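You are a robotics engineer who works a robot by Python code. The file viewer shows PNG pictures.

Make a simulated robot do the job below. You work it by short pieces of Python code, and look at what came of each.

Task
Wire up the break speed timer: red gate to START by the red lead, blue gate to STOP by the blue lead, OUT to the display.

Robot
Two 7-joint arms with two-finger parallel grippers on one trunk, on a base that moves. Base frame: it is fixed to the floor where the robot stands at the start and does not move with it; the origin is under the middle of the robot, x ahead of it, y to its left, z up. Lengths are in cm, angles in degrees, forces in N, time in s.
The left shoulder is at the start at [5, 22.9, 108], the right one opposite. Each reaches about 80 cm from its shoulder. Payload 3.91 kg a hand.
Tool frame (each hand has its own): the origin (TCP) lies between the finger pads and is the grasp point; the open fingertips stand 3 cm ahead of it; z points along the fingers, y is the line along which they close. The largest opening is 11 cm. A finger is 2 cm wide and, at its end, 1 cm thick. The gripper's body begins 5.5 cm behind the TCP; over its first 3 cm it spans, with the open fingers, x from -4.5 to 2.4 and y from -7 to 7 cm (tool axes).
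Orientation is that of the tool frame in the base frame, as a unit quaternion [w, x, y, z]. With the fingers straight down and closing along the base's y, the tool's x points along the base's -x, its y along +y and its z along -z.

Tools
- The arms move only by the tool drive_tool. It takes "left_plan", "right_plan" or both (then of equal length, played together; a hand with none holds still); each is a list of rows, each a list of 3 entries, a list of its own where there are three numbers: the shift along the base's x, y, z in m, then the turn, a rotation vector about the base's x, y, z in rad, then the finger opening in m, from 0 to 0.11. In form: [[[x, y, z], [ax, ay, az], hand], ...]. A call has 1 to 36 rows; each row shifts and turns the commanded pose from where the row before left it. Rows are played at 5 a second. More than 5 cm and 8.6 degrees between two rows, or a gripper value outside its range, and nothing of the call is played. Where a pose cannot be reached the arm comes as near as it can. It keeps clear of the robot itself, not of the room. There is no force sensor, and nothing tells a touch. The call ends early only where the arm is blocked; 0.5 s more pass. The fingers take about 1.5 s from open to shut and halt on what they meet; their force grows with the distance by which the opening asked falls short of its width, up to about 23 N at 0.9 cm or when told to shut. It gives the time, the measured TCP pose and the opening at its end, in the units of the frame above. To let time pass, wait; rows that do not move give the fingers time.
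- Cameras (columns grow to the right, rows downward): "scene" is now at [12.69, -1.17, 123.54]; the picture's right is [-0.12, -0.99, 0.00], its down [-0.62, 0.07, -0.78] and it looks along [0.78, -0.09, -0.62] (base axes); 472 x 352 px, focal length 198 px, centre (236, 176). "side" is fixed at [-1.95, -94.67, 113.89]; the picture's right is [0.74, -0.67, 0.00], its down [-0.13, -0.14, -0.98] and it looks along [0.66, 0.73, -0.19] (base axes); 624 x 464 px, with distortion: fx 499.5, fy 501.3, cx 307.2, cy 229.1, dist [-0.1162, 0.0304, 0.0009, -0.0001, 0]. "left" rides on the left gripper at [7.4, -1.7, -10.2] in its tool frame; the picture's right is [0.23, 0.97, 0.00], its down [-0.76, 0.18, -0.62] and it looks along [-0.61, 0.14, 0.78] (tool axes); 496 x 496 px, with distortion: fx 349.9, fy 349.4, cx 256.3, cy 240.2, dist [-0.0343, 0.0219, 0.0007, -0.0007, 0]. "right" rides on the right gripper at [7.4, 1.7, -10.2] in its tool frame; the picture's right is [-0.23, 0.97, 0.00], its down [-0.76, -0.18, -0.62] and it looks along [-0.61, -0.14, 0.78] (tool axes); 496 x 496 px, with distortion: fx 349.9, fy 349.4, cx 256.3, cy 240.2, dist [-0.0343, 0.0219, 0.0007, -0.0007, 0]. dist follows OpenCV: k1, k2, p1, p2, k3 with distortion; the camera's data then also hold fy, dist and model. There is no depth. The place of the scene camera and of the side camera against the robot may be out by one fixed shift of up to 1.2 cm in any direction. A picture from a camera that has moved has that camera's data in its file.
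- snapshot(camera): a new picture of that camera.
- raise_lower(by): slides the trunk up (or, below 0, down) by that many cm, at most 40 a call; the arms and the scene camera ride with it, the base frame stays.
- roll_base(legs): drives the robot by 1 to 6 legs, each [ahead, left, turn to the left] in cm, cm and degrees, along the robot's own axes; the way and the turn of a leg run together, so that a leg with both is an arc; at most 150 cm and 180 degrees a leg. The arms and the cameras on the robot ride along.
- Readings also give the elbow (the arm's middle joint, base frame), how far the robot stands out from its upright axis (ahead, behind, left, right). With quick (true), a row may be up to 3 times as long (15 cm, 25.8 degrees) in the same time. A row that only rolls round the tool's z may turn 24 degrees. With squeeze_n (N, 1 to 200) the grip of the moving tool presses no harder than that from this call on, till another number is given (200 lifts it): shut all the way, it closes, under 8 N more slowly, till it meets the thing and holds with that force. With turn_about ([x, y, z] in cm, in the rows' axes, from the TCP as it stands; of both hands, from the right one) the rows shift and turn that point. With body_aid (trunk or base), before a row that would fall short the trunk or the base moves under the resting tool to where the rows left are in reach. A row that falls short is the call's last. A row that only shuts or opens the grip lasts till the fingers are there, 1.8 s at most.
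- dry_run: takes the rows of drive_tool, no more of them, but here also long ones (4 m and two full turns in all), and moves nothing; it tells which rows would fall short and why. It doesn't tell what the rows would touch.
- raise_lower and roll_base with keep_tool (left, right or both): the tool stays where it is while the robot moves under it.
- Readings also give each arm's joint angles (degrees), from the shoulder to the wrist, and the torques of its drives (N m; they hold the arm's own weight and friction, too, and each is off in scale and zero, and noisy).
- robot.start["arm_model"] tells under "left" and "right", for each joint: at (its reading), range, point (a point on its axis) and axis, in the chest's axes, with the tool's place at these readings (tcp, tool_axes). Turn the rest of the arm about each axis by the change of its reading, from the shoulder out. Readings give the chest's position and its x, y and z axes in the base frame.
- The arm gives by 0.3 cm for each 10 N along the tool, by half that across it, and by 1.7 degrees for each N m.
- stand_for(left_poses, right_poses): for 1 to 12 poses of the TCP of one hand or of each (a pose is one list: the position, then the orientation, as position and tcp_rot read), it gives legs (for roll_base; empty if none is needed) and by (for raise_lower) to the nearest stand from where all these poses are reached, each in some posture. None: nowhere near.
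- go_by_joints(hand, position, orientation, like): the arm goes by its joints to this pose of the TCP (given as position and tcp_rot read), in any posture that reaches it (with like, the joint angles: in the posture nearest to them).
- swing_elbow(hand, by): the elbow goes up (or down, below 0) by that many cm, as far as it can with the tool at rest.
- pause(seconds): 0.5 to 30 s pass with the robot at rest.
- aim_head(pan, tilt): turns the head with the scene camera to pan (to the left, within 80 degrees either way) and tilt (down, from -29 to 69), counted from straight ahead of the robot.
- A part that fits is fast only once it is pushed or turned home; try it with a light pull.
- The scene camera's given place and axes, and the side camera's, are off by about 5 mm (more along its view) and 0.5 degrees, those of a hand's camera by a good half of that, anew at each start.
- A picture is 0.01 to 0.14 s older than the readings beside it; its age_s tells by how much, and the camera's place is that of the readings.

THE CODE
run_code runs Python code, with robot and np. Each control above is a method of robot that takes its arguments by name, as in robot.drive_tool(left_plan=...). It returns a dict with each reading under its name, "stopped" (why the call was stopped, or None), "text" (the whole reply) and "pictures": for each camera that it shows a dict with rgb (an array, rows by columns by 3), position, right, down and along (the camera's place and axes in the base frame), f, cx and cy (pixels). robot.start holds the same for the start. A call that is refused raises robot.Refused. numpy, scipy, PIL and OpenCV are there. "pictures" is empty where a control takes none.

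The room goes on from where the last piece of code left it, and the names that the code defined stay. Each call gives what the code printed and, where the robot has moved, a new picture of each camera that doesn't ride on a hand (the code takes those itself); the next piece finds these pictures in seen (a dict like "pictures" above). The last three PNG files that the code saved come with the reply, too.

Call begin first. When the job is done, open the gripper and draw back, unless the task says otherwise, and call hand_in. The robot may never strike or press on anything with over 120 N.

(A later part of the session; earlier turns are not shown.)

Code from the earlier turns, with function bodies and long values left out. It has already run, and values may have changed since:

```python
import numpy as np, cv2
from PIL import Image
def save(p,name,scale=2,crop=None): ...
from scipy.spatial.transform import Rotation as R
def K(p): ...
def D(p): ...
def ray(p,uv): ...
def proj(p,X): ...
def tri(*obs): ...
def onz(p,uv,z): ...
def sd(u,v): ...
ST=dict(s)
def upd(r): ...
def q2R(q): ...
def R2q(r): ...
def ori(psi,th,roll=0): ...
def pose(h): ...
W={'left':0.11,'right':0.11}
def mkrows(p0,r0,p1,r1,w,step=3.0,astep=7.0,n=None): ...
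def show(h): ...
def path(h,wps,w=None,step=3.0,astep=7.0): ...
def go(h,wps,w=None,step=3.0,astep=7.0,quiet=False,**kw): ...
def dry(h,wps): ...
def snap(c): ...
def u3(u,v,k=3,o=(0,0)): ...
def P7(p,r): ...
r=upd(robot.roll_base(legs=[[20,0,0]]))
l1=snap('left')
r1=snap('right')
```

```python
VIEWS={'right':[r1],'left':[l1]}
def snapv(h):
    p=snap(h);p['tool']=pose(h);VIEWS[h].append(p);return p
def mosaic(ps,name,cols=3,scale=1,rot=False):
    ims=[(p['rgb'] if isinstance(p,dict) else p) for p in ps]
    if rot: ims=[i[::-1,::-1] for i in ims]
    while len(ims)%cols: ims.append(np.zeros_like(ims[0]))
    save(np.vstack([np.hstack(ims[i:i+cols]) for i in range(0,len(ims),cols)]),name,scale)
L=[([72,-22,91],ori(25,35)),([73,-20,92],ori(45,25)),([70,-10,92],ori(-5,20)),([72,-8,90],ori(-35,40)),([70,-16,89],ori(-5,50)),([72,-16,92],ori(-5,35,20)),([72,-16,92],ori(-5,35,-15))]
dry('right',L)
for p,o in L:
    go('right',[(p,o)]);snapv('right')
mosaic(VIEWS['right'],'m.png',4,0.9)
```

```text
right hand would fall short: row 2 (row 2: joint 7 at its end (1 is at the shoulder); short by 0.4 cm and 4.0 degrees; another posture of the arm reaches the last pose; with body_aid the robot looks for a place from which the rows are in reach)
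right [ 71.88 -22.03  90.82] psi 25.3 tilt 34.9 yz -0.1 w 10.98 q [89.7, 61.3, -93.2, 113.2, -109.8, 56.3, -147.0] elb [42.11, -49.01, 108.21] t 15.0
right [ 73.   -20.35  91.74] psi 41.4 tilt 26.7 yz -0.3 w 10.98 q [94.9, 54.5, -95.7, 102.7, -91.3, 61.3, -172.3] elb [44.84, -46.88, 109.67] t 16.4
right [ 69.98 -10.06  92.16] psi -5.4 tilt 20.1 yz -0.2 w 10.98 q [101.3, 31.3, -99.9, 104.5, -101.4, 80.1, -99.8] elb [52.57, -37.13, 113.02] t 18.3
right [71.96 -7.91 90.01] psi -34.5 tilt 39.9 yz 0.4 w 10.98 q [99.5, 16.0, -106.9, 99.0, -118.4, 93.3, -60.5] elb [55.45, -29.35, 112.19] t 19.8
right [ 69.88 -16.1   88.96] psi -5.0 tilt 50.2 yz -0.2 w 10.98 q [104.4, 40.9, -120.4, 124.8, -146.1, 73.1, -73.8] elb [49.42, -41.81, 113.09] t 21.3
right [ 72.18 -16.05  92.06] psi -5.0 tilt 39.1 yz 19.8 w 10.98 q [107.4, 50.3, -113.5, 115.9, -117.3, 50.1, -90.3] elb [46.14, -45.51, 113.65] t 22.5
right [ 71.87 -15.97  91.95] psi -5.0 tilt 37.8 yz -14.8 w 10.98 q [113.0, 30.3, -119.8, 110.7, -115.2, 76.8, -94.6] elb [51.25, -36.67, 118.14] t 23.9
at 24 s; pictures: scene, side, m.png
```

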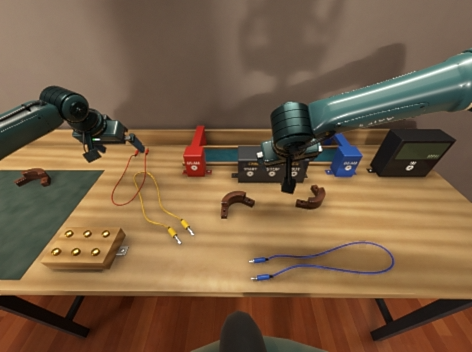

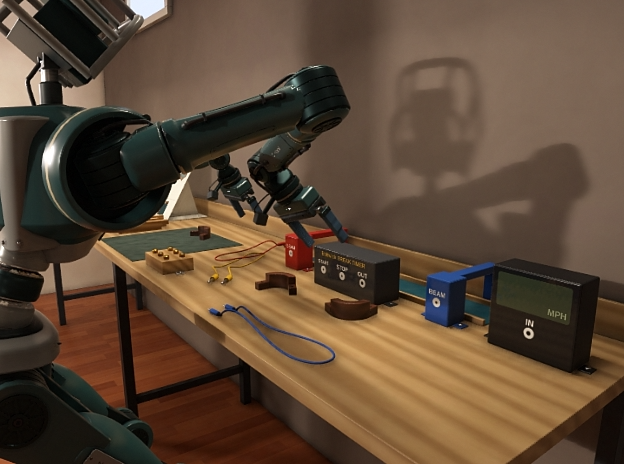

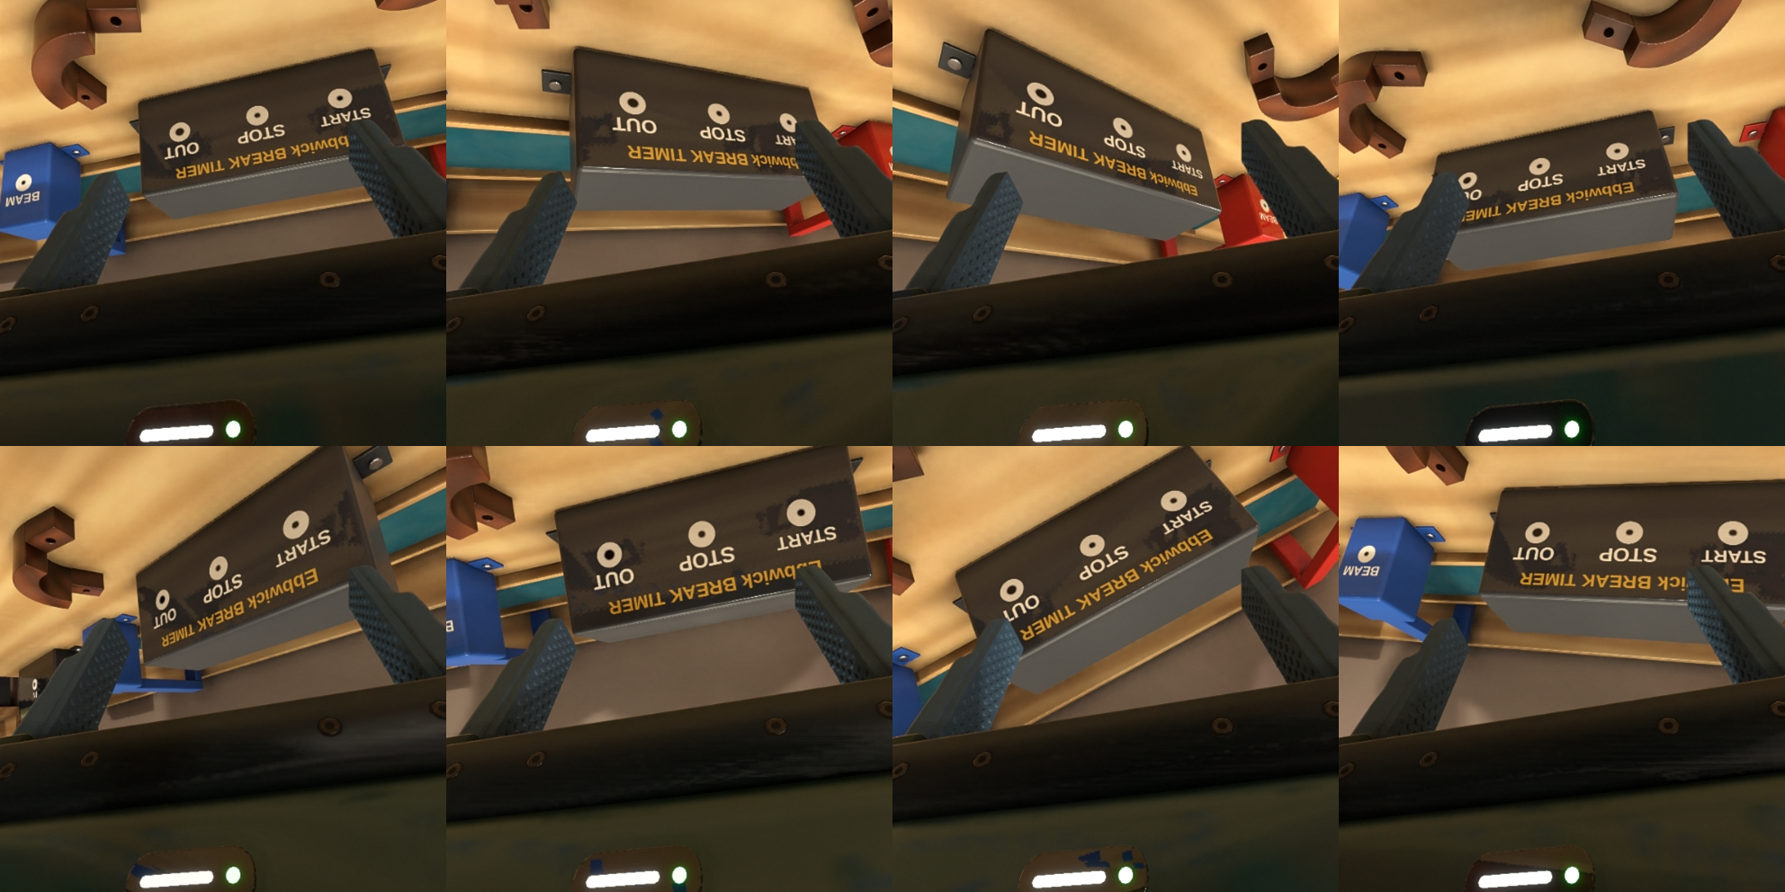

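```python
from scipy import ndimage as ndi
from scipy.optimize import least_squares
def ring(p,uv0,rad=40):
    im=p['rgb'].astype(float); g=im.min(2)
    u0,v0=map(int,np.round(uv0))
    if not(5<u0<g.shape[1]-5 and 5<v0<g.shape[0]-5): return None
    x0,y0=max(0,u0-rad),max(0,v0-rad)
    c=g[y0:v0+rad,x0:u0+rad]; k=4
    c=cv2.resize(c,None,fx=k,fy=k,interpolation=cv2.INTER_CUBIC)
    best=None
    hi=np.percentile(c,99); lo=np.percentile(c,20)
    m=(c>(hi+lo)/2).astype(np.uint8)
    cs,hier=cv2.findContours(m,cv2.RETR_CCOMP,cv2.CHAIN_APPROX_NONE)
    for i,cn in enumerate(cs):
        if hier[0][i][3]>=0 or len(cn)<60: continue
        (cx,cy),(a,b_),an=e=cv2.fitEllipse(cn)
        ar=cv2.contourArea(cn)
        pts=cn[:,0]-[cx,cy];t=np.radians(an);x=pts@[np.cos(t),np.sin(t)];y=pts@[-np.sin(t),np.cos(t)]
        err=np.std(np.sqrt((2*x/a)**2+(2*y/b_)**2))
        if err>0.03 or min(a,b_)<8*k: continue
        ch=hier[0][i][2]
        if ch<0 or cv2.contourArea(cs[ch])>0.3*ar: continue
        uv=np.array([x0+(cx+.5)/k-.5,y0+(cy+.5)/k-.5]);d=np.linalg.norm(uv-uv0)
        eh=cv2.fitEllipse(cs[ch]) if len(cs[ch])>5 else None
        if best is None or d<best[0]: best=(d,uv,max(a,b_)/k,max(eh[1])/k if eh else 0)
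    return best
SOCK={'RED':np.array([85.5,9.6,80.5]),'START':np.array([80.9,-9.3,80.9]),'STOP':np.array([80.2,-16.2,80.9]),'OUT':np.array([79.5,-23.2,80.9]),'BLUE':np.array([81.5,-43,80.9]),'IN':np.array([79.5,-63,81.])}
def detect(p):
    p['obs']={}
    for n,X in SOCK.items():
        if (X-p['position'])@p['along']<5: continue
        uv=proj(p,X)
        if not np.all(np.isfinite(uv)) or np.abs(uv).max()>1000: continue
        b_=ring(p,uv)
        if b_ and b_[0]<28: p['obs'][n]=b_[1]; p.setdefault('sz',{})[n]=b_[2:]
    return p['obs']
for p in VIEWS['right']: print({k:v.round(1) for k,v in detect(p).items()})
for n in SOCK:
    ob=[(p,p['obs'][n]) for p in VIEWS['right'] if n in p['obs']]
    if len(ob)>1: print(n,tri(*ob))
L=[([74,-40,92],ori(-5,35)),([74,-48,93],ori(15,35)),([70,-55,92],ori(-25,40)),([68,-64,92],ori(0,40))]
dry('right',L)
for p,o in L:
    go('right',[(p,o)]);snapv('right')
mosaic(VIEWS['right'][-4:],'m.png',4,0.9)
```

```text
{'START': array([377.4, 108.9]), 'STOP': array([285.6, 128.1]), 'OUT': array([199.4, 146.4]), 'BLUE': array([ 25.9, 202.5])}
{'STOP': array([302.5, 126.1]), 'OUT': array([206.7, 114.3])}
{'START': array([323.2, 169.7]), 'STOP': array([255.5, 141.7]), 'OUT': array([164. , 104.1])}
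{'START': array([309.3, 167.9]), 'STOP': array([222.8, 184.6])}
{'START': array([328.6,  87.2]), 'STOP': array([242.4, 135.5]), 'OUT': array([180.3, 170.5])}
{'START': array([394. ,  73.7]), 'STOP': array([283.6,  97.7]), 'OUT': array([181. , 120.6])}
{'START': array([312.1,  60.6]), 'STOP': array([221.6, 110.2]), 'OUT': array([132.2, 159.9])}
{'START': array([437.8,  96.4]), 'STOP': array([322.7,  95.9]), 'OUT': array([220.4,  96. ]), 'BLUE': array([ 30.6, 119.5])}
START (array([80.35, -8.21, 80.62]), [0.07, 0.1, 0.1, 0.07, 0.09, 0.02, 0.15])
STOP (array([ 79.71, -15.16,  80.57]), [0.07, 0.15, 0.14, 0.06, 0.05, 0.09, 0.02, 0.13])
OUT (array([ 79.  , -22.09,  80.53]), [0.05, 0.16, 0.13, 0.06, 0.08, 0.03, 0.11])
BLUE (array([ 80.02, -40.69,  80.46]), [0.04, 0.04])
right hand would fall short: row 2, 3, 4 (row 2: joint 7 at its end (1 is at the shoulder); short by 2.5 cm and 6.0 degrees; another posture of the arm reaches the last pose; with body_aid the robot looks for a place from which the rows are in reach)
right [ 74.22 -39.88  92.07] psi -5.0 tilt 34.7 yz -0.2 w 10.98 q [114.6, 71.0, -121.0, 102.4, -107.6, 53.4, -136.5] elb [36.42, -51.68, 111.94] t 26.2
right [ 74.15 -45.46  92.69] psi 8.7 tilt 35.3 yz 0.1 w 10.98 q [111.5, 77.2, -115.4, 92.5, -89.7, 50.3, -172.6] elb [33.7, -52.54, 110.36] t 27.2
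right [ 69.84 -54.85  92.13] psi -25.0 tilt 40.3 yz -0.1 w 10.98 q [110.5, 86.8, -114.3, 98.4, -117.6, 55.3, -133.6] elb [28.92, -53.79, 108.32] t 28.5
right [ 68.81 -60.53  91.68] psi -10.1 tilt 39.7 yz -0.3 w 10.98 q [109.7, 90.6, -112.4, 85.8, -95.1, 47.8, -172.6] elb [27.05, -53.86, 107.84] t 29.7
at 30 s; pictures: scene, side, m.png
```

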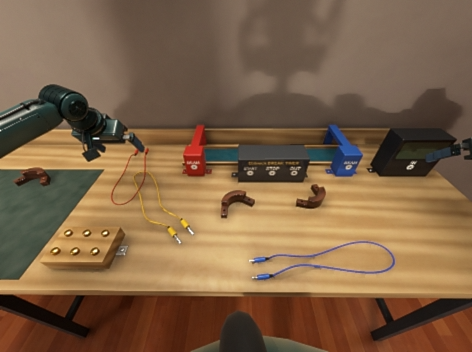

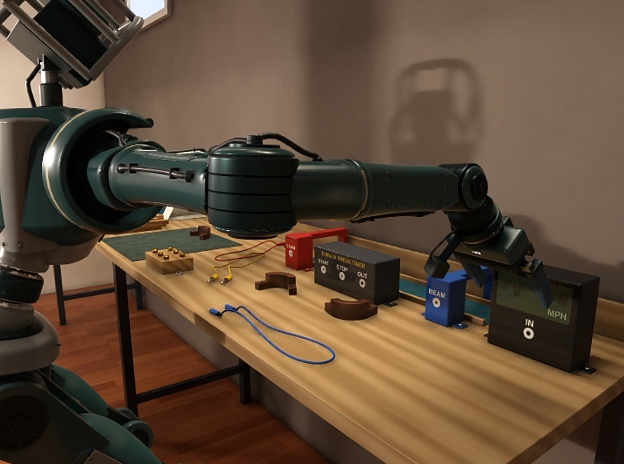

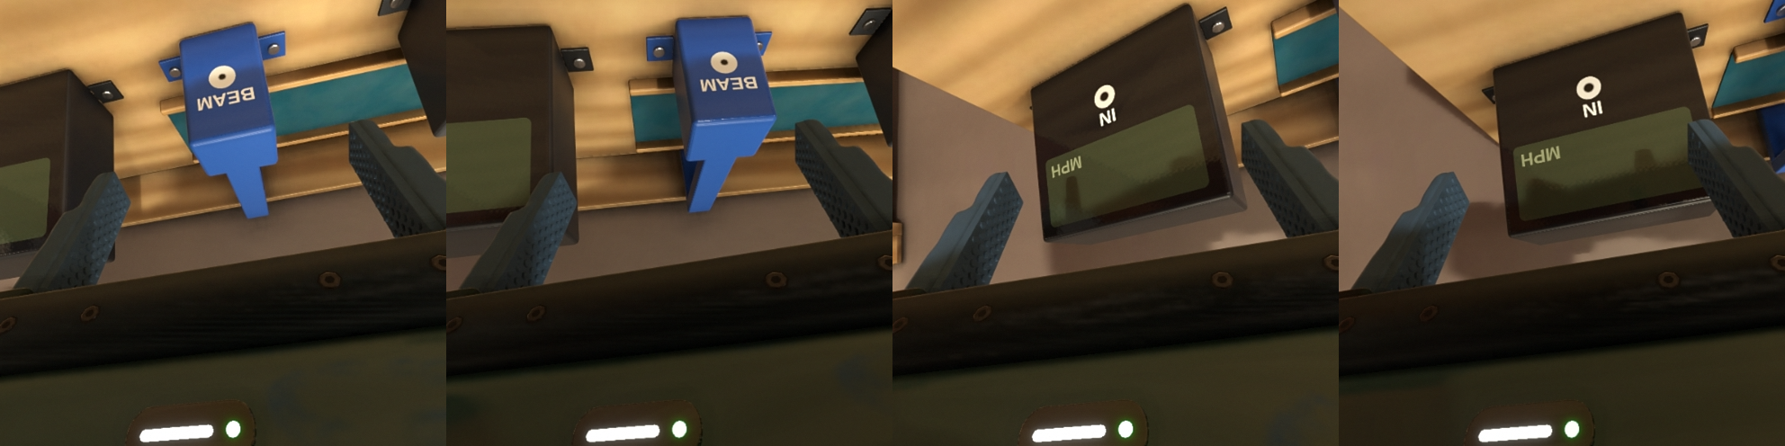

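```python
go('right',[([60,-45,100],ori(-20,30))])
L=[([76,14,93],ori(-5,35)),([78,14,91],ori(-35,35)),([78,4,92],ori(15,30)),([74,0,92],ori(-40,35)),([72,-8,91],ori(-5,35)),([71,-10,89],ori(-25,50)),([72,-6,92],ori(-20,30,-15)),([72,-4,92],ori(-20,30,15)),([72,-6,92],ori(-55,25))]
dry('left',L)
for p,o in L:
    go('left',[(p,o)]);snapv('left')
mosaic(VIEWS['left'][1:],'m.png',5,0.7)
```

```text
right [ 59.85 -45.11 100.12] psi -19.8 tilt 30.5 yz 0.0 w 10.98 q [114.2, 95.2, -95.6, 122.4, -104.1, 85.8, -133.9] elb [24.71, -54.1, 107.59] t 31.6
every row is in reach
left [76.08 14.3  92.92] psi -5.0 tilt 34.7 yz -0.3 w 11.01 q [81.6, 39.1, -78.1, 103.8, 55.6, -79.2, 59.4] elb [50.04, 41.01, 104.61] t 33.6
left [77.99 13.92 91.11] psi -35.1 tilt 35.3 yz -0.1 w 11.01 q [78.6, 42.4, -77.1, 95.8, 71.3, -62.2, 18.9] elb [48.84, 42.46, 103.89] t 35.2
left [77.91  3.91 92.09] psi 15.0 tilt 29.8 yz 0.2 w 11.01 q [84.3, 13.4, -80.8, 82.2, 53.7, -92.6, 80.3] elb [55.79, 28.39, 105.03] t 37.2
left [74.04  0.15 91.95] psi -40.1 tilt 35.0 yz 0.0 w 11.01 q [81.5, 25.4, -80.2, 97.1, 64.7, -66.8, 33.0] elb [53.84, 34.6, 104.06] t 39.3
left [71.81 -8.16 91.07] psi -5.1 tilt 35.1 yz -0.2 w 11.01 q [81.7, 2.5, -83.2, 87.6, 47.2, -88.5, 77.6] elb [55.74, 22.41, 103.54] t 40.8
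left [70.95 -9.98 88.9 ] psi -25.0 tilt 50.2 yz 0.3 w 11.01 q [78.5, 9.4, -90.6, 98.9, 30.8, -70.3, 73.3] elb [55.32, 26.06, 101.86] t 42.0
left [72.2  -5.9  92.05] psi -19.5 tilt 33.0 yz -15.3 w 11.01 q [80.9, 15.6, -78.9, 92.4, 64.3, -70.6, 61.3] elb [55.27, 29.38, 103.56] t 43.2
left [71.86 -4.03 91.85] psi -20.3 tilt 33.2 yz 15.0 w 11.01 q [91.5, 7.0, -91.7, 91.0, 58.2, -87.5, 60.7] elb [56.48, 24.65, 108.39] t 45.2
left [71.87 -6.06 92.07] psi -55.0 tilt 25.2 yz 0.4 w 11.01 q [86.0, 13.0, -82.0, 84.9, 78.0, -72.7, 16.8] elb [55.92, 28.11, 105.9] t 46.9
at 47 s; pictures: scene, side, m.png
```

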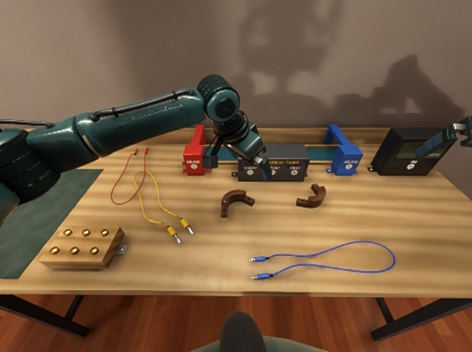

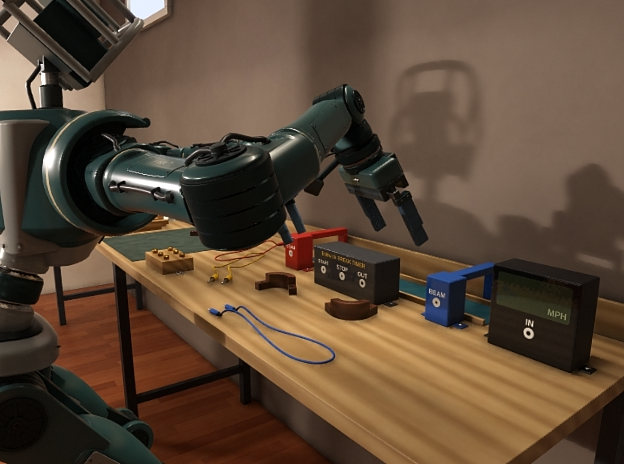

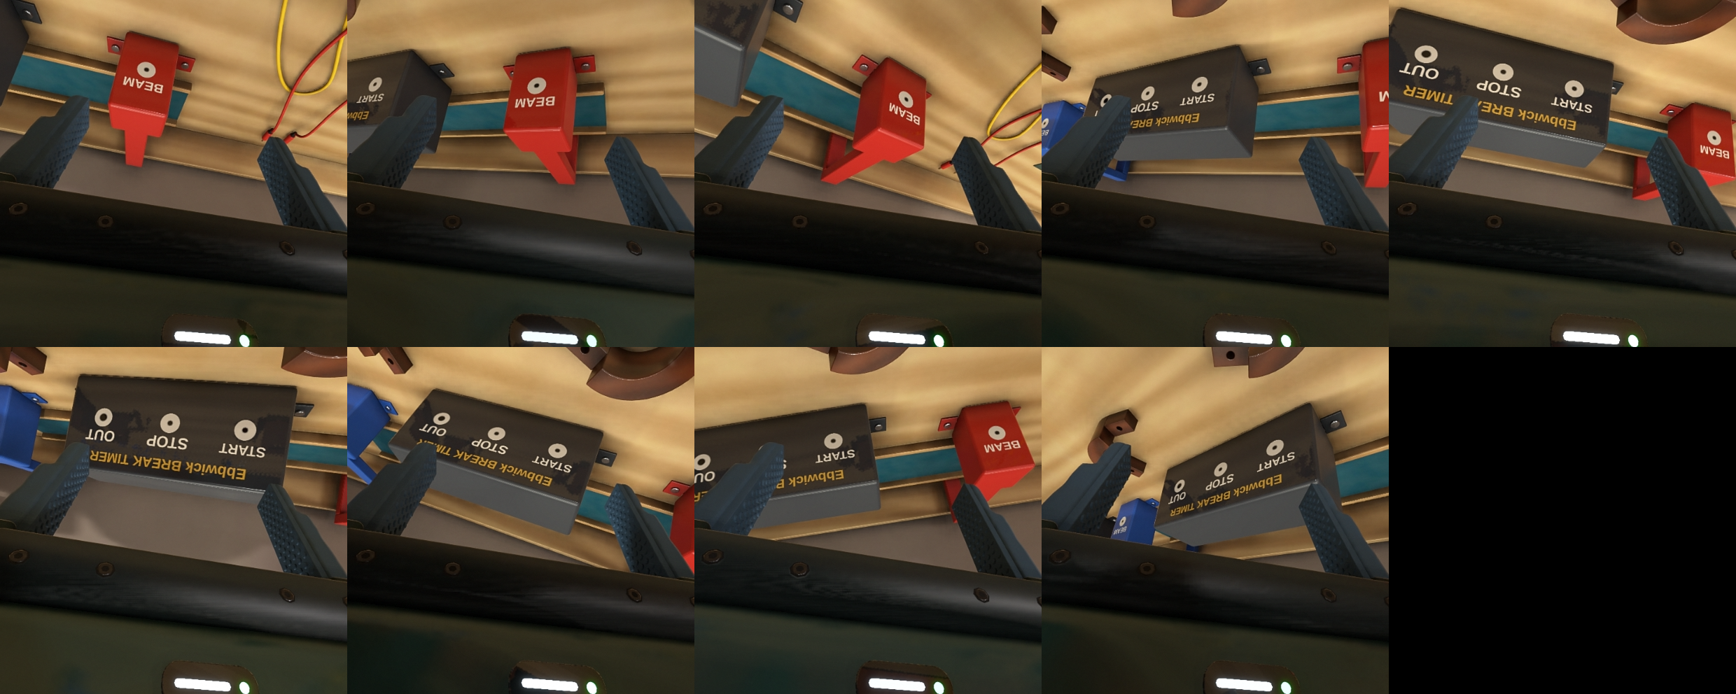

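```python
SOCK.update({'START':np.array([80.35,-8.21,80.6]),'STOP':np.array([79.71,-15.16,80.57]),'OUT':np.array([79,-22.09,80.53]),'BLUE':np.array([80.02,-40.69,80.46]),'RED':np.array([84.8,10.6,80.5]),'IN':np.array([78,-61,80.5])})
for h in VIEWS:
    for p in VIEWS[h]: detect(p)
CAL={'left':np.zeros(6),'right':np.zeros(6)}
def corr(p,d):
    M=np.stack([p['right'],p['down'],p['along']],1)
    U,_,Vt=np.linalg.svd(M);M=U@Vt
    M2=M@R.from_rotvec(np.radians(d[3:])).as_matrix()
    q=dict(p);q['position']=p['position']+M@d[:3];q['right'],q['down'],q['along']=M2.T
    return q
names=list(SOCK)
def res(x,ret=False):
    out=[];lab=[]
    for i,h in enumerate(['left','right']):
        d=x[6*i:6*i+6]
        for j,p in enumerate(VIEWS[h]):
            if not p.get('obs'): continue
            q=corr(p,d)
            for n,uv in p['obs'].items():
                k=names.index(n);e=proj(q,x[12+3*k:15+3*k])-uv;out+=list(e);lab.append((h,j,n,e.round(1)))
        out+=list(d[:3]/0.25)+list(d[3:]/0.3)
    return lab if ret else np.array(out)
x0=np.concatenate([np.zeros(12)]+[SOCK[n] for n in names])
f=least_squares(res,x0,loss='soft_l1')
print(f.x[:12].reshape(2,6).round(2));print(dict(zip(names,f.x[12:].reshape(-1,3).round(2).tolist())))
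for l in res(f.x,True): print(l)
print(np.sqrt(np.diag(np.linalg.inv(f.jac.T@f.jac))).round(2))
```

```text
[[-0.12 -0.   -0.29 -0.03 -0.04  0.07]
 [ 0.04  0.06 -0.16 -0.07 -0.12 -0.18]]
{'RED': [85.27, 9.93, 80.6], 'START': [80.44, -8.2, 80.58], 'STOP': [79.77, -15.21, 80.54], 'OUT': [79.02, -22.18, 80.55], 'BLUE': [79.99, -40.85, 80.64], 'IN': [78.52, -60.93, 80.31]}
('left', 1, 'RED', array([-0.4, -0.3]))
('left', 2, 'RED', array([0.6, 0.4]))
('left', 2, 'START', array([0.6, 0.1]))
('left', 3, 'RED', array([-0.6, -0.8]))
('left', 4, 'START', array([-1.2,  0.1]))
('left', 4, 'STOP', array([-0.7,  0.2]))
('left', 5, 'RED', array([0.6, 0.5]))
('left', 5, 'START', array([0.7, 0.6]))
('left', 5, 'STOP', array([0.6, 0.7]))
('left', 5, 'OUT', array([0.5, 0.5]))
('left', 6, 'START', array([ 1. , -0.4]))
('left', 6, 'STOP', array([ 0.5, -0.5]))
('left', 6, 'OUT', array([-0.1, -0.4]))
('left', 7, 'START', array([-0.4, -0.7]))
('left', 7, 'STOP', array([-0.2, -0.6]))
('left', 7, 'OUT', array([-0.3, -0.9]))
('left', 8, 'RED', array([ 0.1, -0.1]))
('left', 8, 'START', array([-0.2, -0.4]))
('left', 9, 'START', array([-1.3,  0.9]))
('left', 9, 'STOP', array([-0.5,  0.7]))
('left', 9, 'OUT', array([-0.4,  0.4]))
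('right', 0, 'START', array([-0.7,  0.5]))
('right', 0, 'STOP', array([-0.6,  0.5]))
('right', 0, 'OUT', array([-0.2,  0.5]))
('right', 0, 'BLUE', array([0. , 0.9]))
('right', 1, 'STOP', array([ 0.8, -1.8]))
('right', 1, 'OUT', array([ 1.3, -1.9]))
('right', 2, 'START', array([-1.4,  0.3]))
('right', 2, 'STOP', array([-2.2,  0.3]))
('right', 2, 'OUT', array([-2.2,  0.2]))
('right', 3, 'START', array([ 0.4, -1.7]))
('right', 3, 'STOP', array([ 0.2, -1.3]))
('right', 4, 'START', array([ 0. , -1.1]))
('right', 4, 'STOP', array([ 0.3, -1. ]))
('right', 4, 'OUT', array([-0. , -0.8]))
('right', 5, 'START', array([-0.6,  1.5]))
('right', 5, 'STOP', array([-0.7,  1.3]))
('right', 5, 'OUT', array([-0.5,  1.2]))
('right', 6, 'START', array([ 0.2, -0. ]))
('right', 6, 'STOP', array([0. , 0.3]))
('right', 6, 'OUT', array([0.1, 0.1]))
('right', 7, 'START', array([2.2, 0.2]))
('right', 7, 'STOP', array([1.6, 0.2]))
('right', 7, 'OUT', array([1.4, 0.1]))
('right', 7, 'BLUE', array([-0.1,  0.3]))
('right', 8, 'BLUE', array([ 1.1, -0.1]))
('right', 9, 'BLUE', array([-1. , -0.6]))
('right', 10, 'IN', array([0.1, 0.3]))
('right', 11, 'IN', array([-0.1, -0.3]))
[0.12 0.13 0.11 0.23 0.22 0.15 0.12 0.12 0.13 0.23 0.23 0.18 0.12 0.08
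 0.12 0.08 0.06 0.09 0.08 0.06 0.1  0.09 0.08 0.11 0.14 0.09 0.12 0.25
 0.12 0.2 ]
at 47 s; pictures: none, as the robot has not moved
```

```python
CAL['left']=f.x[:6].copy();CAL['right']=f.x[6:12].copy()
for n,X in zip(names,f.x[12:].reshape(-1,3)): SOCK[n]=X.copy()
def snapc(h):
    p=snap(h);q=corr(p,CAL[h]);q['tool']=pose(h);q['raw']=p;return q
go('left',[([72,5,97],ori(-25,25)),([80,27,96],ori(-5,22))])
r=upd(robot.roll_base(legs=[[9,4,0]]));print(r['robot x, y, heading'],r['chest position']);show('left')
L=[([96,32,85],ori(-5,22)),([97,35,84],ori(-45,25)),([97,29,85],ori(20,25))]
dry('left',L+[([100.5,30,78.7],ori(-5,20))])
V=[]
for p,o in L:
    go('left',[(p,o)],w=0.06);V.append(snapc('left'))
for i,v in enumerate(V): save(v,f'v{i}.png',3,(100,20,420,300))
```

```text
left [79.91 27.08 96.09] psi -4.9 tilt 21.5 yz -0.2 w 11.01 q [89.8, 45.6, -78.8, 82.7, 77.4, -82.4, 31.5] elb [48.26, 44.22, 108.24] t 49.9
[28.92, 3.83, 0.1] [28.98, 3.99, 107.85]
left [88.93 30.88 96.04] psi -5.1 tilt 21.5 yz -0.2 w 11.01 q [89.8, 45.4, -78.9, 82.5, 77.3, -82.4, 31.5] elb [57.01, 47.6, 108.13] t 51.2
every row is in reach
left [95.76 32.09 84.89] psi -5.2 tilt 21.9 yz -0.3 w 6.03 q [79.6, 34.0, -79.6, 57.9, 73.4, -68.3, 19.3] elb [60.22, 42.65, 103.12] t 52.8
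left [97.24 34.99 84.24] psi -44.9 tilt 25.2 yz 0.5 w 6.03 q [78.7, 30.0, -72.7, 35.6, 91.8, -69.7, -44.0] elb [61.51, 40.9, 102.77] t 55.1
left [96.93 28.91 84.96] psi 20.1 tilt 24.7 yz -0.3 w 6.03 q [81.9, 26.5, -84.6, 55.7, 63.6, -71.4, 52.7] elb [62.22, 39.14, 103.86] t 57.4
at 57 s; pictures: scene, side, v0.png, v1.png, v2.png
```

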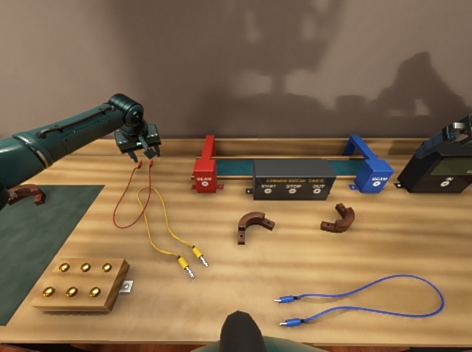

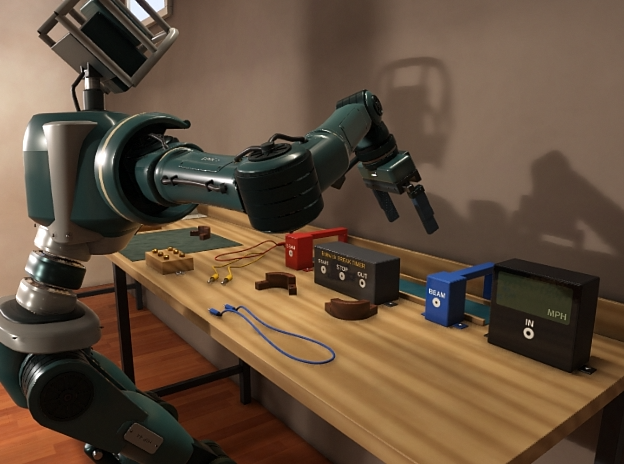

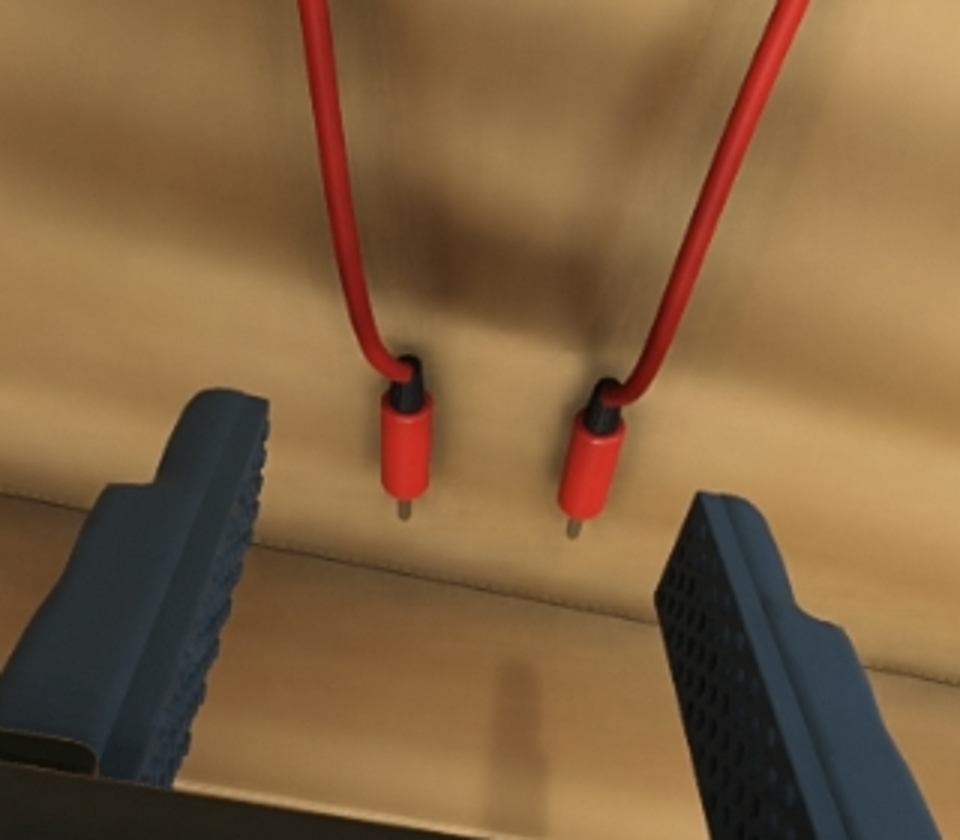

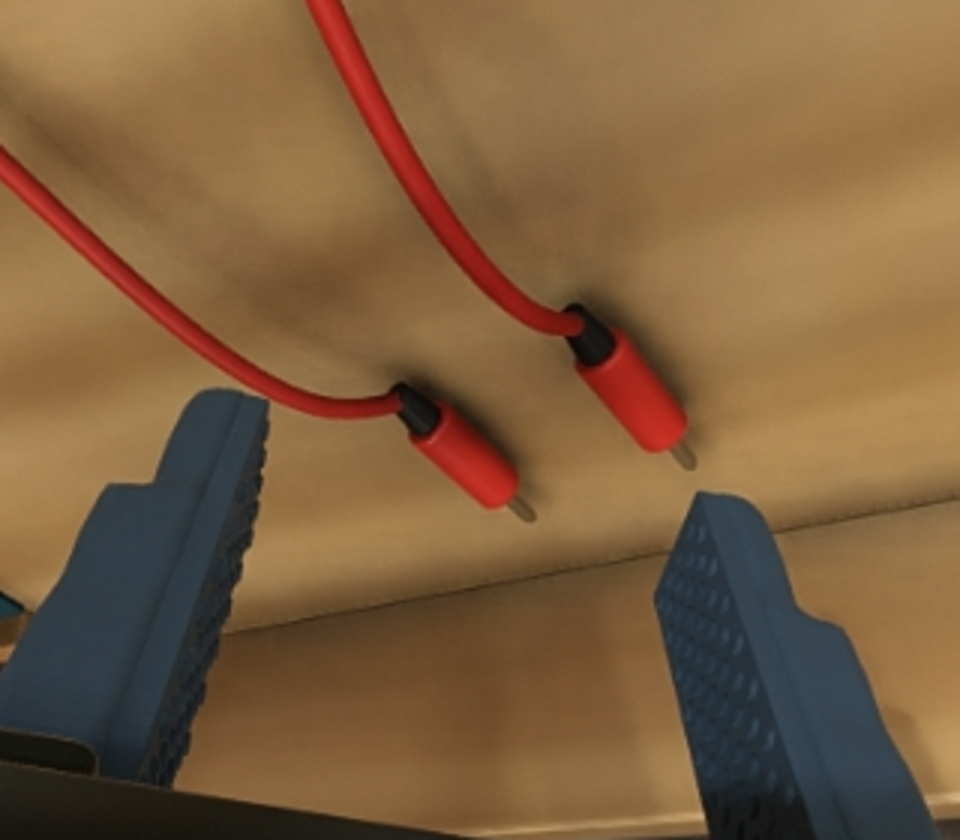

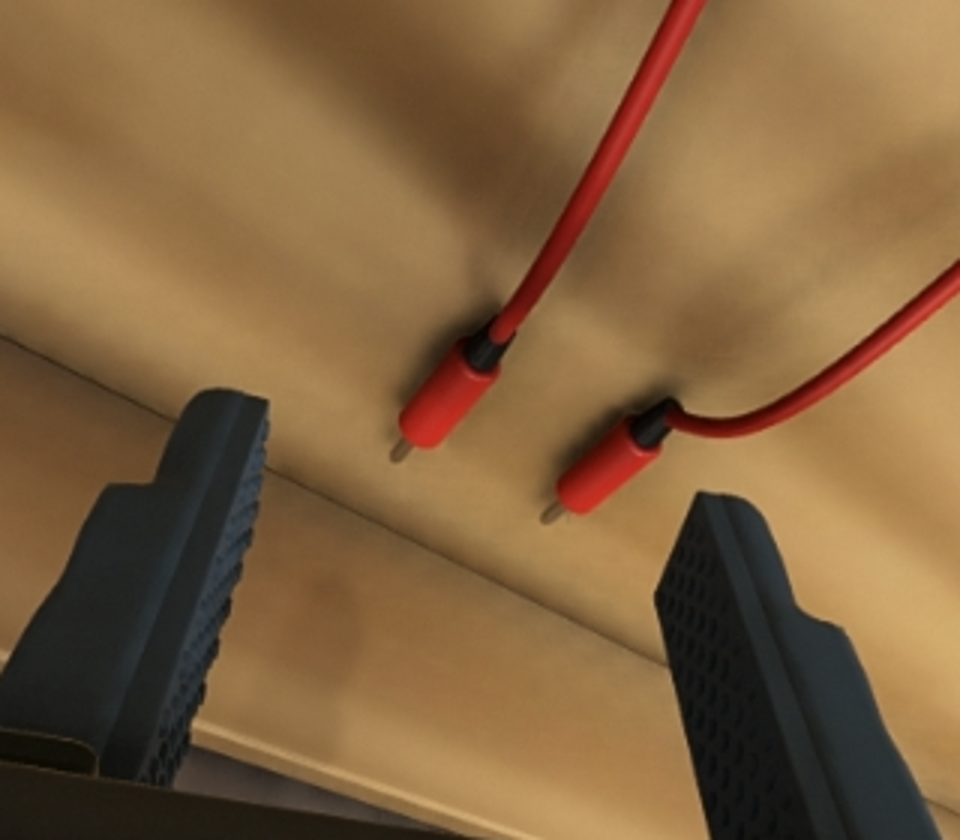

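```python
o=(100,20)
def T3(*uvs,V_=None,k=3,o=(100,20)):
    V_=V if V_ is None else V_
    return tri(*[(v,u3(*uv,k,o)) for v,uv in zip(V_,uvs) if uv is not None])
print('A tip',T3((404,516),(532,518),(396,458)))
print('A front',T3((405,484),(500,491),(420,428)))
print('A rear',T3((407,402),(428,421),(481,356)))
print('A boot',T3((408,367),(401,395),(501,327)))
print('B tip',T3((572,534),(691,465),(545,519)))
print('B front',T3((579,502),(665,432),(576,497)))
print('B rear',T3((602,425),(597,351),(645,434)))
print('B boot',T3((609,390),(575,317),(671,411)))
# table height from timer base corners
vs=[corr(p,CAL['right']) for p in VIEWS['right']]
print(tri((vs[0],u3(830,108,2)),(vs[1],((809-446)/.9,88/.9)),(vs[3],((1654-1339)/.9,111/.9))))
print(tri((vs[0],u3(308,227,2)),(vs[1],((574-446)/.9,46/.9)),(vs[2],((988-893)/.9,29/.9))))
print(np.linalg.norm(V[0]['position']-[101.5,31,76.7]))
# back board foot
print(onz(V[0],u3(260,545,3,o),76),onz(V[0],u3(650,622,3,o),76),onz(V[1],u3(230,634,3,o),76),onz(V[1],u3(660,552,3,o),76),onz(V[2],u3(270,468,3,o),76),onz(V[2],u3(660,665,3,o),76))
```

```text
A tip (array([104.58,  30.71,  76.76]), [0.1, 0.04, 0.07])
A front (array([103.33,  30.63,  76.79]), [0.07, 0.03, 0.04])
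A rear (array([100.71,  30.51,  76.76]), [0.08, 0.04, 0.06])
A boot (array([99.87, 30.44, 76.67]), [0.08, 0.02, 0.07])
B tip (array([104.37,  34.68,  76.73]), [0.07, 0.03, 0.05])
B front (array([103.1 ,  34.63,  76.79]), [0.12, 0.04, 0.09])
B rear (array([100.48,  34.49,  76.79]), [0.03, 0.01, 0.03])
B boot (array([99.64, 34.46, 76.68]), [0.08, 0.03, 0.07])
(array([81.33, -4.18, 76.05]), [0.07, 0.08, 0.15])
(array([ 78.78, -25.99,  76.21]), [0.02, 0.14, 0.13])
22.782389342659755
[107.61  26.92  76.  ] [108.66  37.71  76.  ] [106.9  18.6  76. ] [108.2   32.31  76.  ] [107.89  28.9   76.  ] [109.32  42.61  76.  ]
at 57 s; pictures: none, as the robot has not moved
```

```python
def t2w(p,X): P,Rr=p['tool'];return P+Rr.apply(X)
def w2t(p,X): P,Rr=p['tool'];return Rr.inv().apply(np.array(X)-P)
def intool_y(p,uv,y):
    o_,d=ray(p,uv);P,Rr=p['tool'];o_=Rr.inv().apply(o_-P);d=Rr.inv().apply(d);return (o_+d*(y-o_[1])/d[1]).round(2)
for X in [(1,-3,3),(-1,-3,3),(1,3,3),(-1,3,3)]:
    print(X,((proj(V[0],t2w(V[0],X))-o+.5)*3-.5).round())
print(intool_y(V[0],u3(700,492,3,o),3.0),intool_y(V[0],u3(655,598,3,o),3.0))
print(w2t(V[0],V[0]['position']))
for v in V: print(w2t(v,v['position']).round(2))
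```

```text
(1, -3, 3) [293. 400.]
(-1, -3, 3) [276. 520.]
(1, 3, 3) [699. 485.]
(-1, 3, 3) [655. 594.]
[0.96 3.   2.86] [-1.02  3.    2.9 ]
[  7.61551092  -2.02839889 -10.66821699]
[  7.62  -2.03 -10.67]
[  7.57  -2.07 -10.53]
[  7.49  -1.77 -10.5 ]
at 57 s; pictures: none, as the robot has not moved
```

```python
MNT={}
for h in VIEWS:
    ts=[];rs=[]
    for p in VIEWS[h][1:]:
        P,Rr=p['tool'];ts.append(Rr.inv().apply(p['position']-P));rs.append(Rr.inv()*R.from_matrix(np.stack([p['right'],p['down'],p['along']],1)))
    ts=np.array(ts);rm=R.concatenate(rs).mean()
    print(h,ts.mean(0).round(3),ts.std(0).round(3),np.degrees(np.std([(rm.inv()*r_).as_rotvec() for r_ in rs],0)).round(2));print(rm.as_matrix().T.round(3))
    MNT[h]=(ts.mean(0),rm)
for i in range(3):
    r=upd(robot.pause(seconds=0.5));p=snap('left');print(r['left_position'],r['left_tcp_rot'],p['position'],p['along'],r['chest position'])
```

```text
right [  7.362   1.656 -10.377] [0.072 0.11  0.068] [0.09 0.1  0.1 ]
[[-0.227  0.974  0.   ]
 [-0.761 -0.177 -0.624]
 [-0.607 -0.142  0.782]]
left [  7.406  -1.745 -10.32 ] [0.051 0.085 0.069] [0.09 0.08 0.06]
[[ 0.227  0.974 -0.   ]
 [-0.762  0.177 -0.623]
 [-0.607  0.142  0.782]]
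[96.92, 28.94, 84.98] [0.211, -0.169, 0.962, 0.036] [87.17 23.65 91.17] [ 0.7779  0.4317 -0.4566] [28.96, 3.96, 107.67]
[96.92, 28.95, 84.97] [0.211, -0.169, 0.962, 0.036] [87.17 23.66 91.17] [ 0.778   0.4315 -0.4566] [28.96, 3.96, 107.67]
[96.92, 28.95, 84.97] [0.211, -0.169, 0.962, 0.036] [87.17 23.67 91.17] [ 0.7779  0.4316 -0.4566] [28.96, 3.96, 107.67]
at 59 s; pictures: scene, side
```

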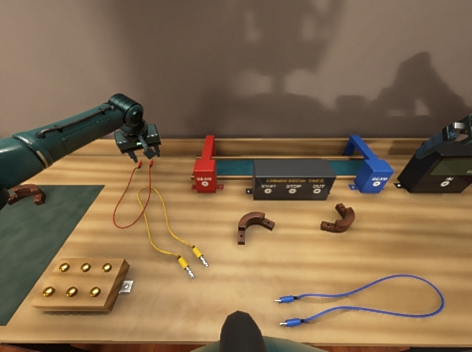

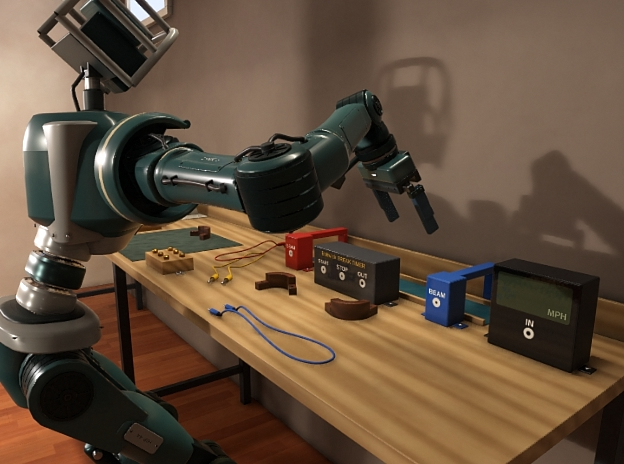

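```python
def camM(p): return R.from_matrix(np.stack([p['right'],p['down'],p['along']],1))
CM={}
for h in MNT:
    t,rm=MNT[h];CM[h]=(t+rm.apply(CAL[h][:3]),rm*R.from_rotvec(np.radians(CAL[h][3:])))
def snapc(h):
    p=snap(h);q=corr(p,CAL[h]);q['read']=pose(h);q['raw']=p
    Rt=camM(q)*CM[h][1].inv();q['tool']=(q['position']-Rt.apply(CM[h][0]),Rt);return q
def tcp_for(tip,r): return np.array(tip,float)-r.apply([0,0,3.0])
go('left',[([92,30,93],ori(10,16))],w=0.032)
r=upd(robot.roll_base(legs=[[0,0,-15]]));print(r['robot x, y, heading'],r['chest position']);show('left');show('right')
TH=14;rg=ori(3,TH)
tipA=np.array([101.85,30.56,76.1+0.12+np.sin(np.radians(TH))])
G=tcp_for(tipA,rg);print(G)
dry('left',[(G+[-3,0,10],rg),(G+[0,0,2.5],rg),(G,rg)])
go('left',[(G+[-3,0,10],rg),(G+[0,0,2.5],rg)],step=2)
v=snapc('left');print(v['tool'][0]);
def mark(p,Xs,name,k=4,crop=(150,60,400,290),col=(0,255,0)):
    im=p['rgb'][crop[1]:crop[3],crop[0]:crop[2]];im=cv2.resize(np.ascontiguousarray(im),None,fx=k,fy=k,interpolation=cv2.INTER_CUBIC)
    for X in Xs:
        u=(proj(p,np.array(X,float))-crop[:2]+.5)*k-.5
        cv2.drawMarker(im,tuple(int(round(a)) for a in u),col,cv2.MARKER_CROSS,10,1)
    Image.fromarray(im).save(name)
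mark(v,[[104.58,30.71,76.7],[103.33,30.63,76.7],[100.71,30.51,76.7]]+[t2w(v,(a,b_,3)) for a in(1,-1) for b_ in(1.6,-1.6)],'v.png')
```

```text
left [92.03 29.85 92.87] psi 10.3 tilt 16.3 yz -0.2 w 3.2 q [89.1, 34.7, -81.2, 67.0, 75.4, -85.1, 41.9] elb [60.4, 42.96, 107.48] t 60.8
[28.7, 4.17, -14.8] [29.08, 4.04, 107.53]
left [96.73 12.68 92.88] psi -4.9 tilt 16.2 yz -0.2 w 3.2 q [89.1, 34.7, -81.2, 67.0, 75.3, -85.2, 41.9] elb [69.6, 33.44, 107.53] t 62.2
right [ 55.5  -49.9  100.02] psi -35.0 tilt 30.4 yz 0.1 w 10.98 q [113.7, 94.8, -94.2, 122.0, -103.3, 86.5, -134.1] elb [19.34, -48.84, 107.37] t 62.2
[101.12522895  30.52201636  79.37280907]
every row is in reach
left [100.91  30.39  81.82] psi 3.1 tilt 13.8 yz 0.2 w 3.2 q [78.5, 43.3, -81.0, 47.6, 77.5, -72.5, 23.2] elb [67.71, 37.73, 102.96] t 65.7
[100.8866361   30.36092317  81.83506147]
at 66 s; pictures: scene, side, v.png
```

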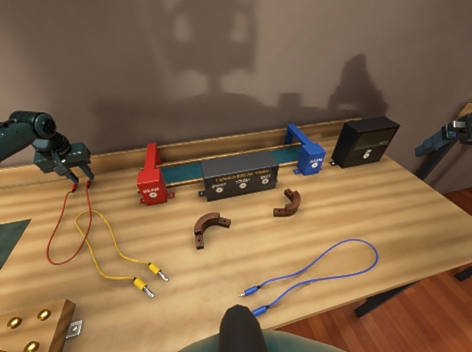

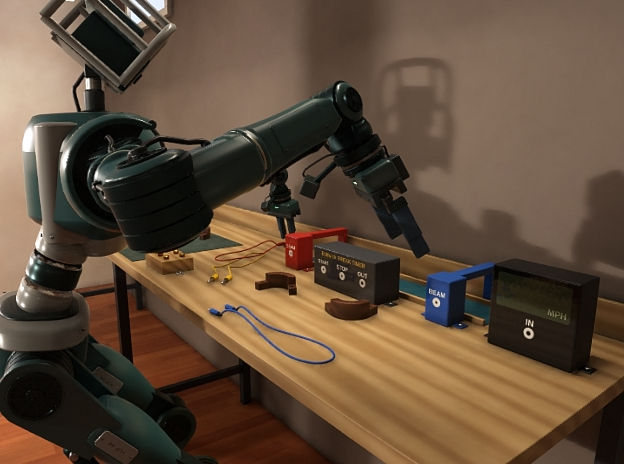

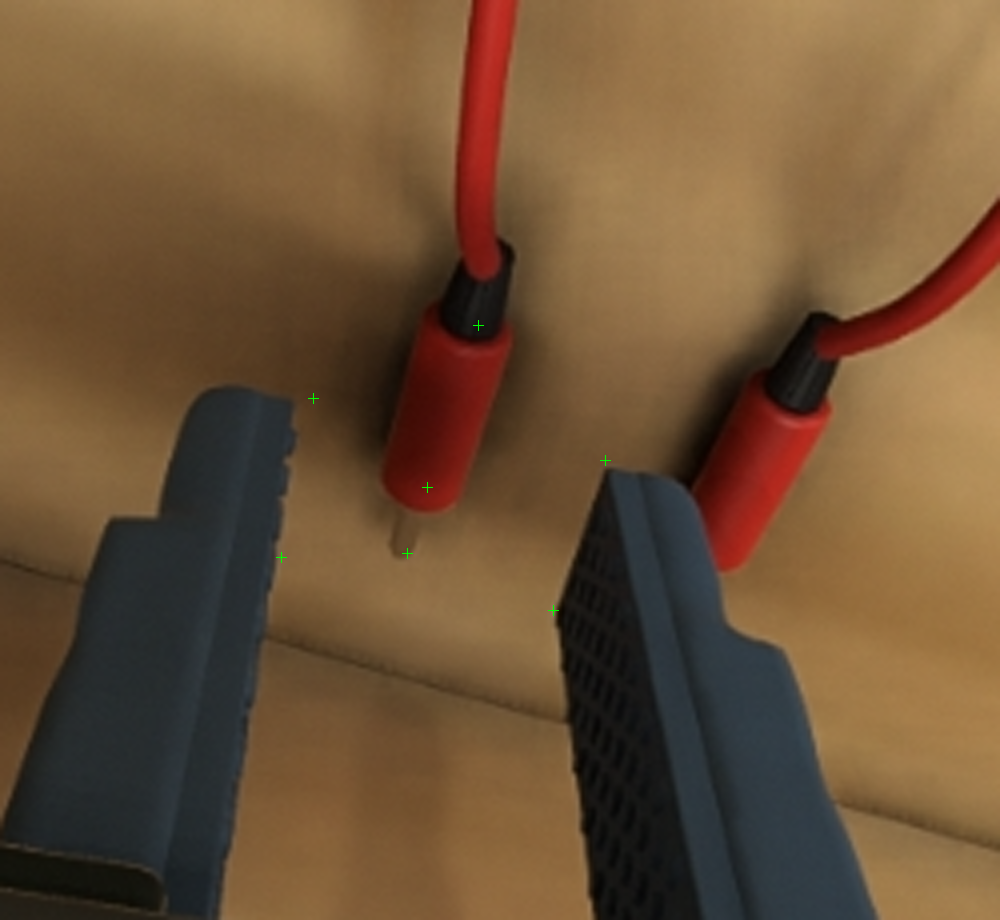

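```python
def est(h):
    v=snapc(h);P=(v['tool'][0]+v['read'][0])/2;return P,v['tool'][1],v
def nudge(h,d,rot=None,w=None,n=None,**kw):
    if w is not None: W[h]=w
    rows=mkrows(np.zeros(3),R.identity(),d,R.identity() if rot is None else rot,W[h],step=1.0,astep=4,n=n)
    return upd(robot.drive_tool(**{h+'_plan':rows},**kw))
def fine(h,p,r,**kw):
    P,Rt,_=est(h);nudge(h,np.array(p)-P,r*Rt.inv(),**kw);P,Rt,v=est(h);print('at',P.round(2),'err',(P-p).round(2),np.degrees((Rt*r.inv()).as_rotvec()).round(1),'tq',ST[h+'_joint torques']);return v
v=fine('left',G+[0,0,0.6],rg)
v=fine('left',G,rg)
mark(v,[[104.58,30.71,76.7],[103.33,30.63,76.7],[100.71,30.51,76.7]],'v.png')
```

```text
at [101.27  30.6   80.08] err [0.15 0.08 0.11] [-0.  -0.3  0.1] tq [18.71, 1.52, 4.7, 1.42, -0.01, 0.12, -0.03]
at [101.17  30.54  79.33] err [ 0.04  0.02 -0.04] [ 0.1  0.2 -0.4] tq [17.86, 1.06, 4.46, 1.35, -0.02, 0.19, 0.01]
at 68 s; pictures: scene, side, v.png
```

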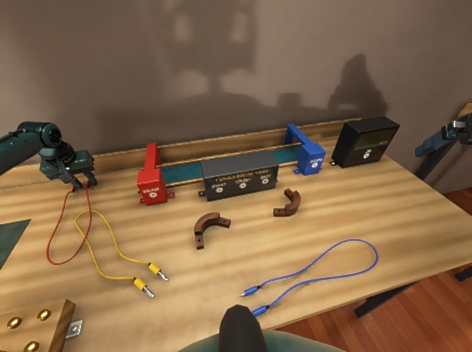

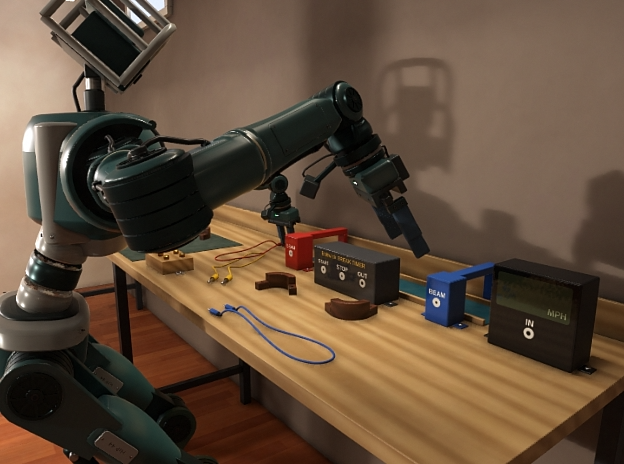

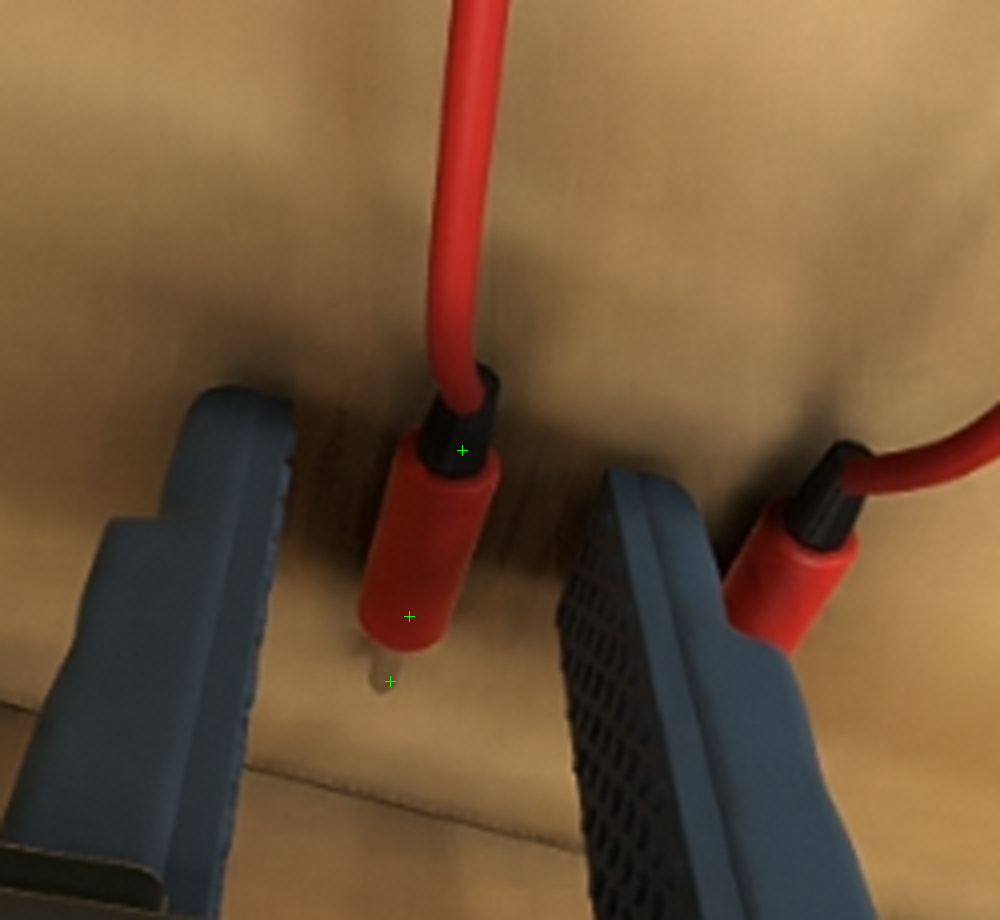

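```python
def grip(h,w,**kw):
    W[h]=w;r=upd(robot.drive_tool(**{h+'_plan':[[[0,0,0],[0,0,0],w],[[0,0,0],[0,0,0],w]]},**kw));print('width',r[h+'_width']);return r
grip('left',0.016);grip('left',0.0)
g0=snapc('left')
nudge('left',[0,0,4],n=5);show('left')
g1=snapc('left')
def crops(ps,name,crop=(190,110,330,270),k=5):
    ims=[p['rgb'][crop[1]:crop[3],crop[0]:crop[2]] for p in ps];save(np.hstack(ims),name,k)
crops([g0,g1],'v.png')
```

```text
width 1.63
width 0.99
left [101.11  30.35  83.24] psi 2.6 tilt 14.0 yz 0.3 w 0.99 q [79.3, 43.5, -79.4, 47.9, 76.7, -74.4, 22.3] elb [67.49, 37.94, 103.41] t 70.7
at 71 s; pictures: scene, side, v.png
```

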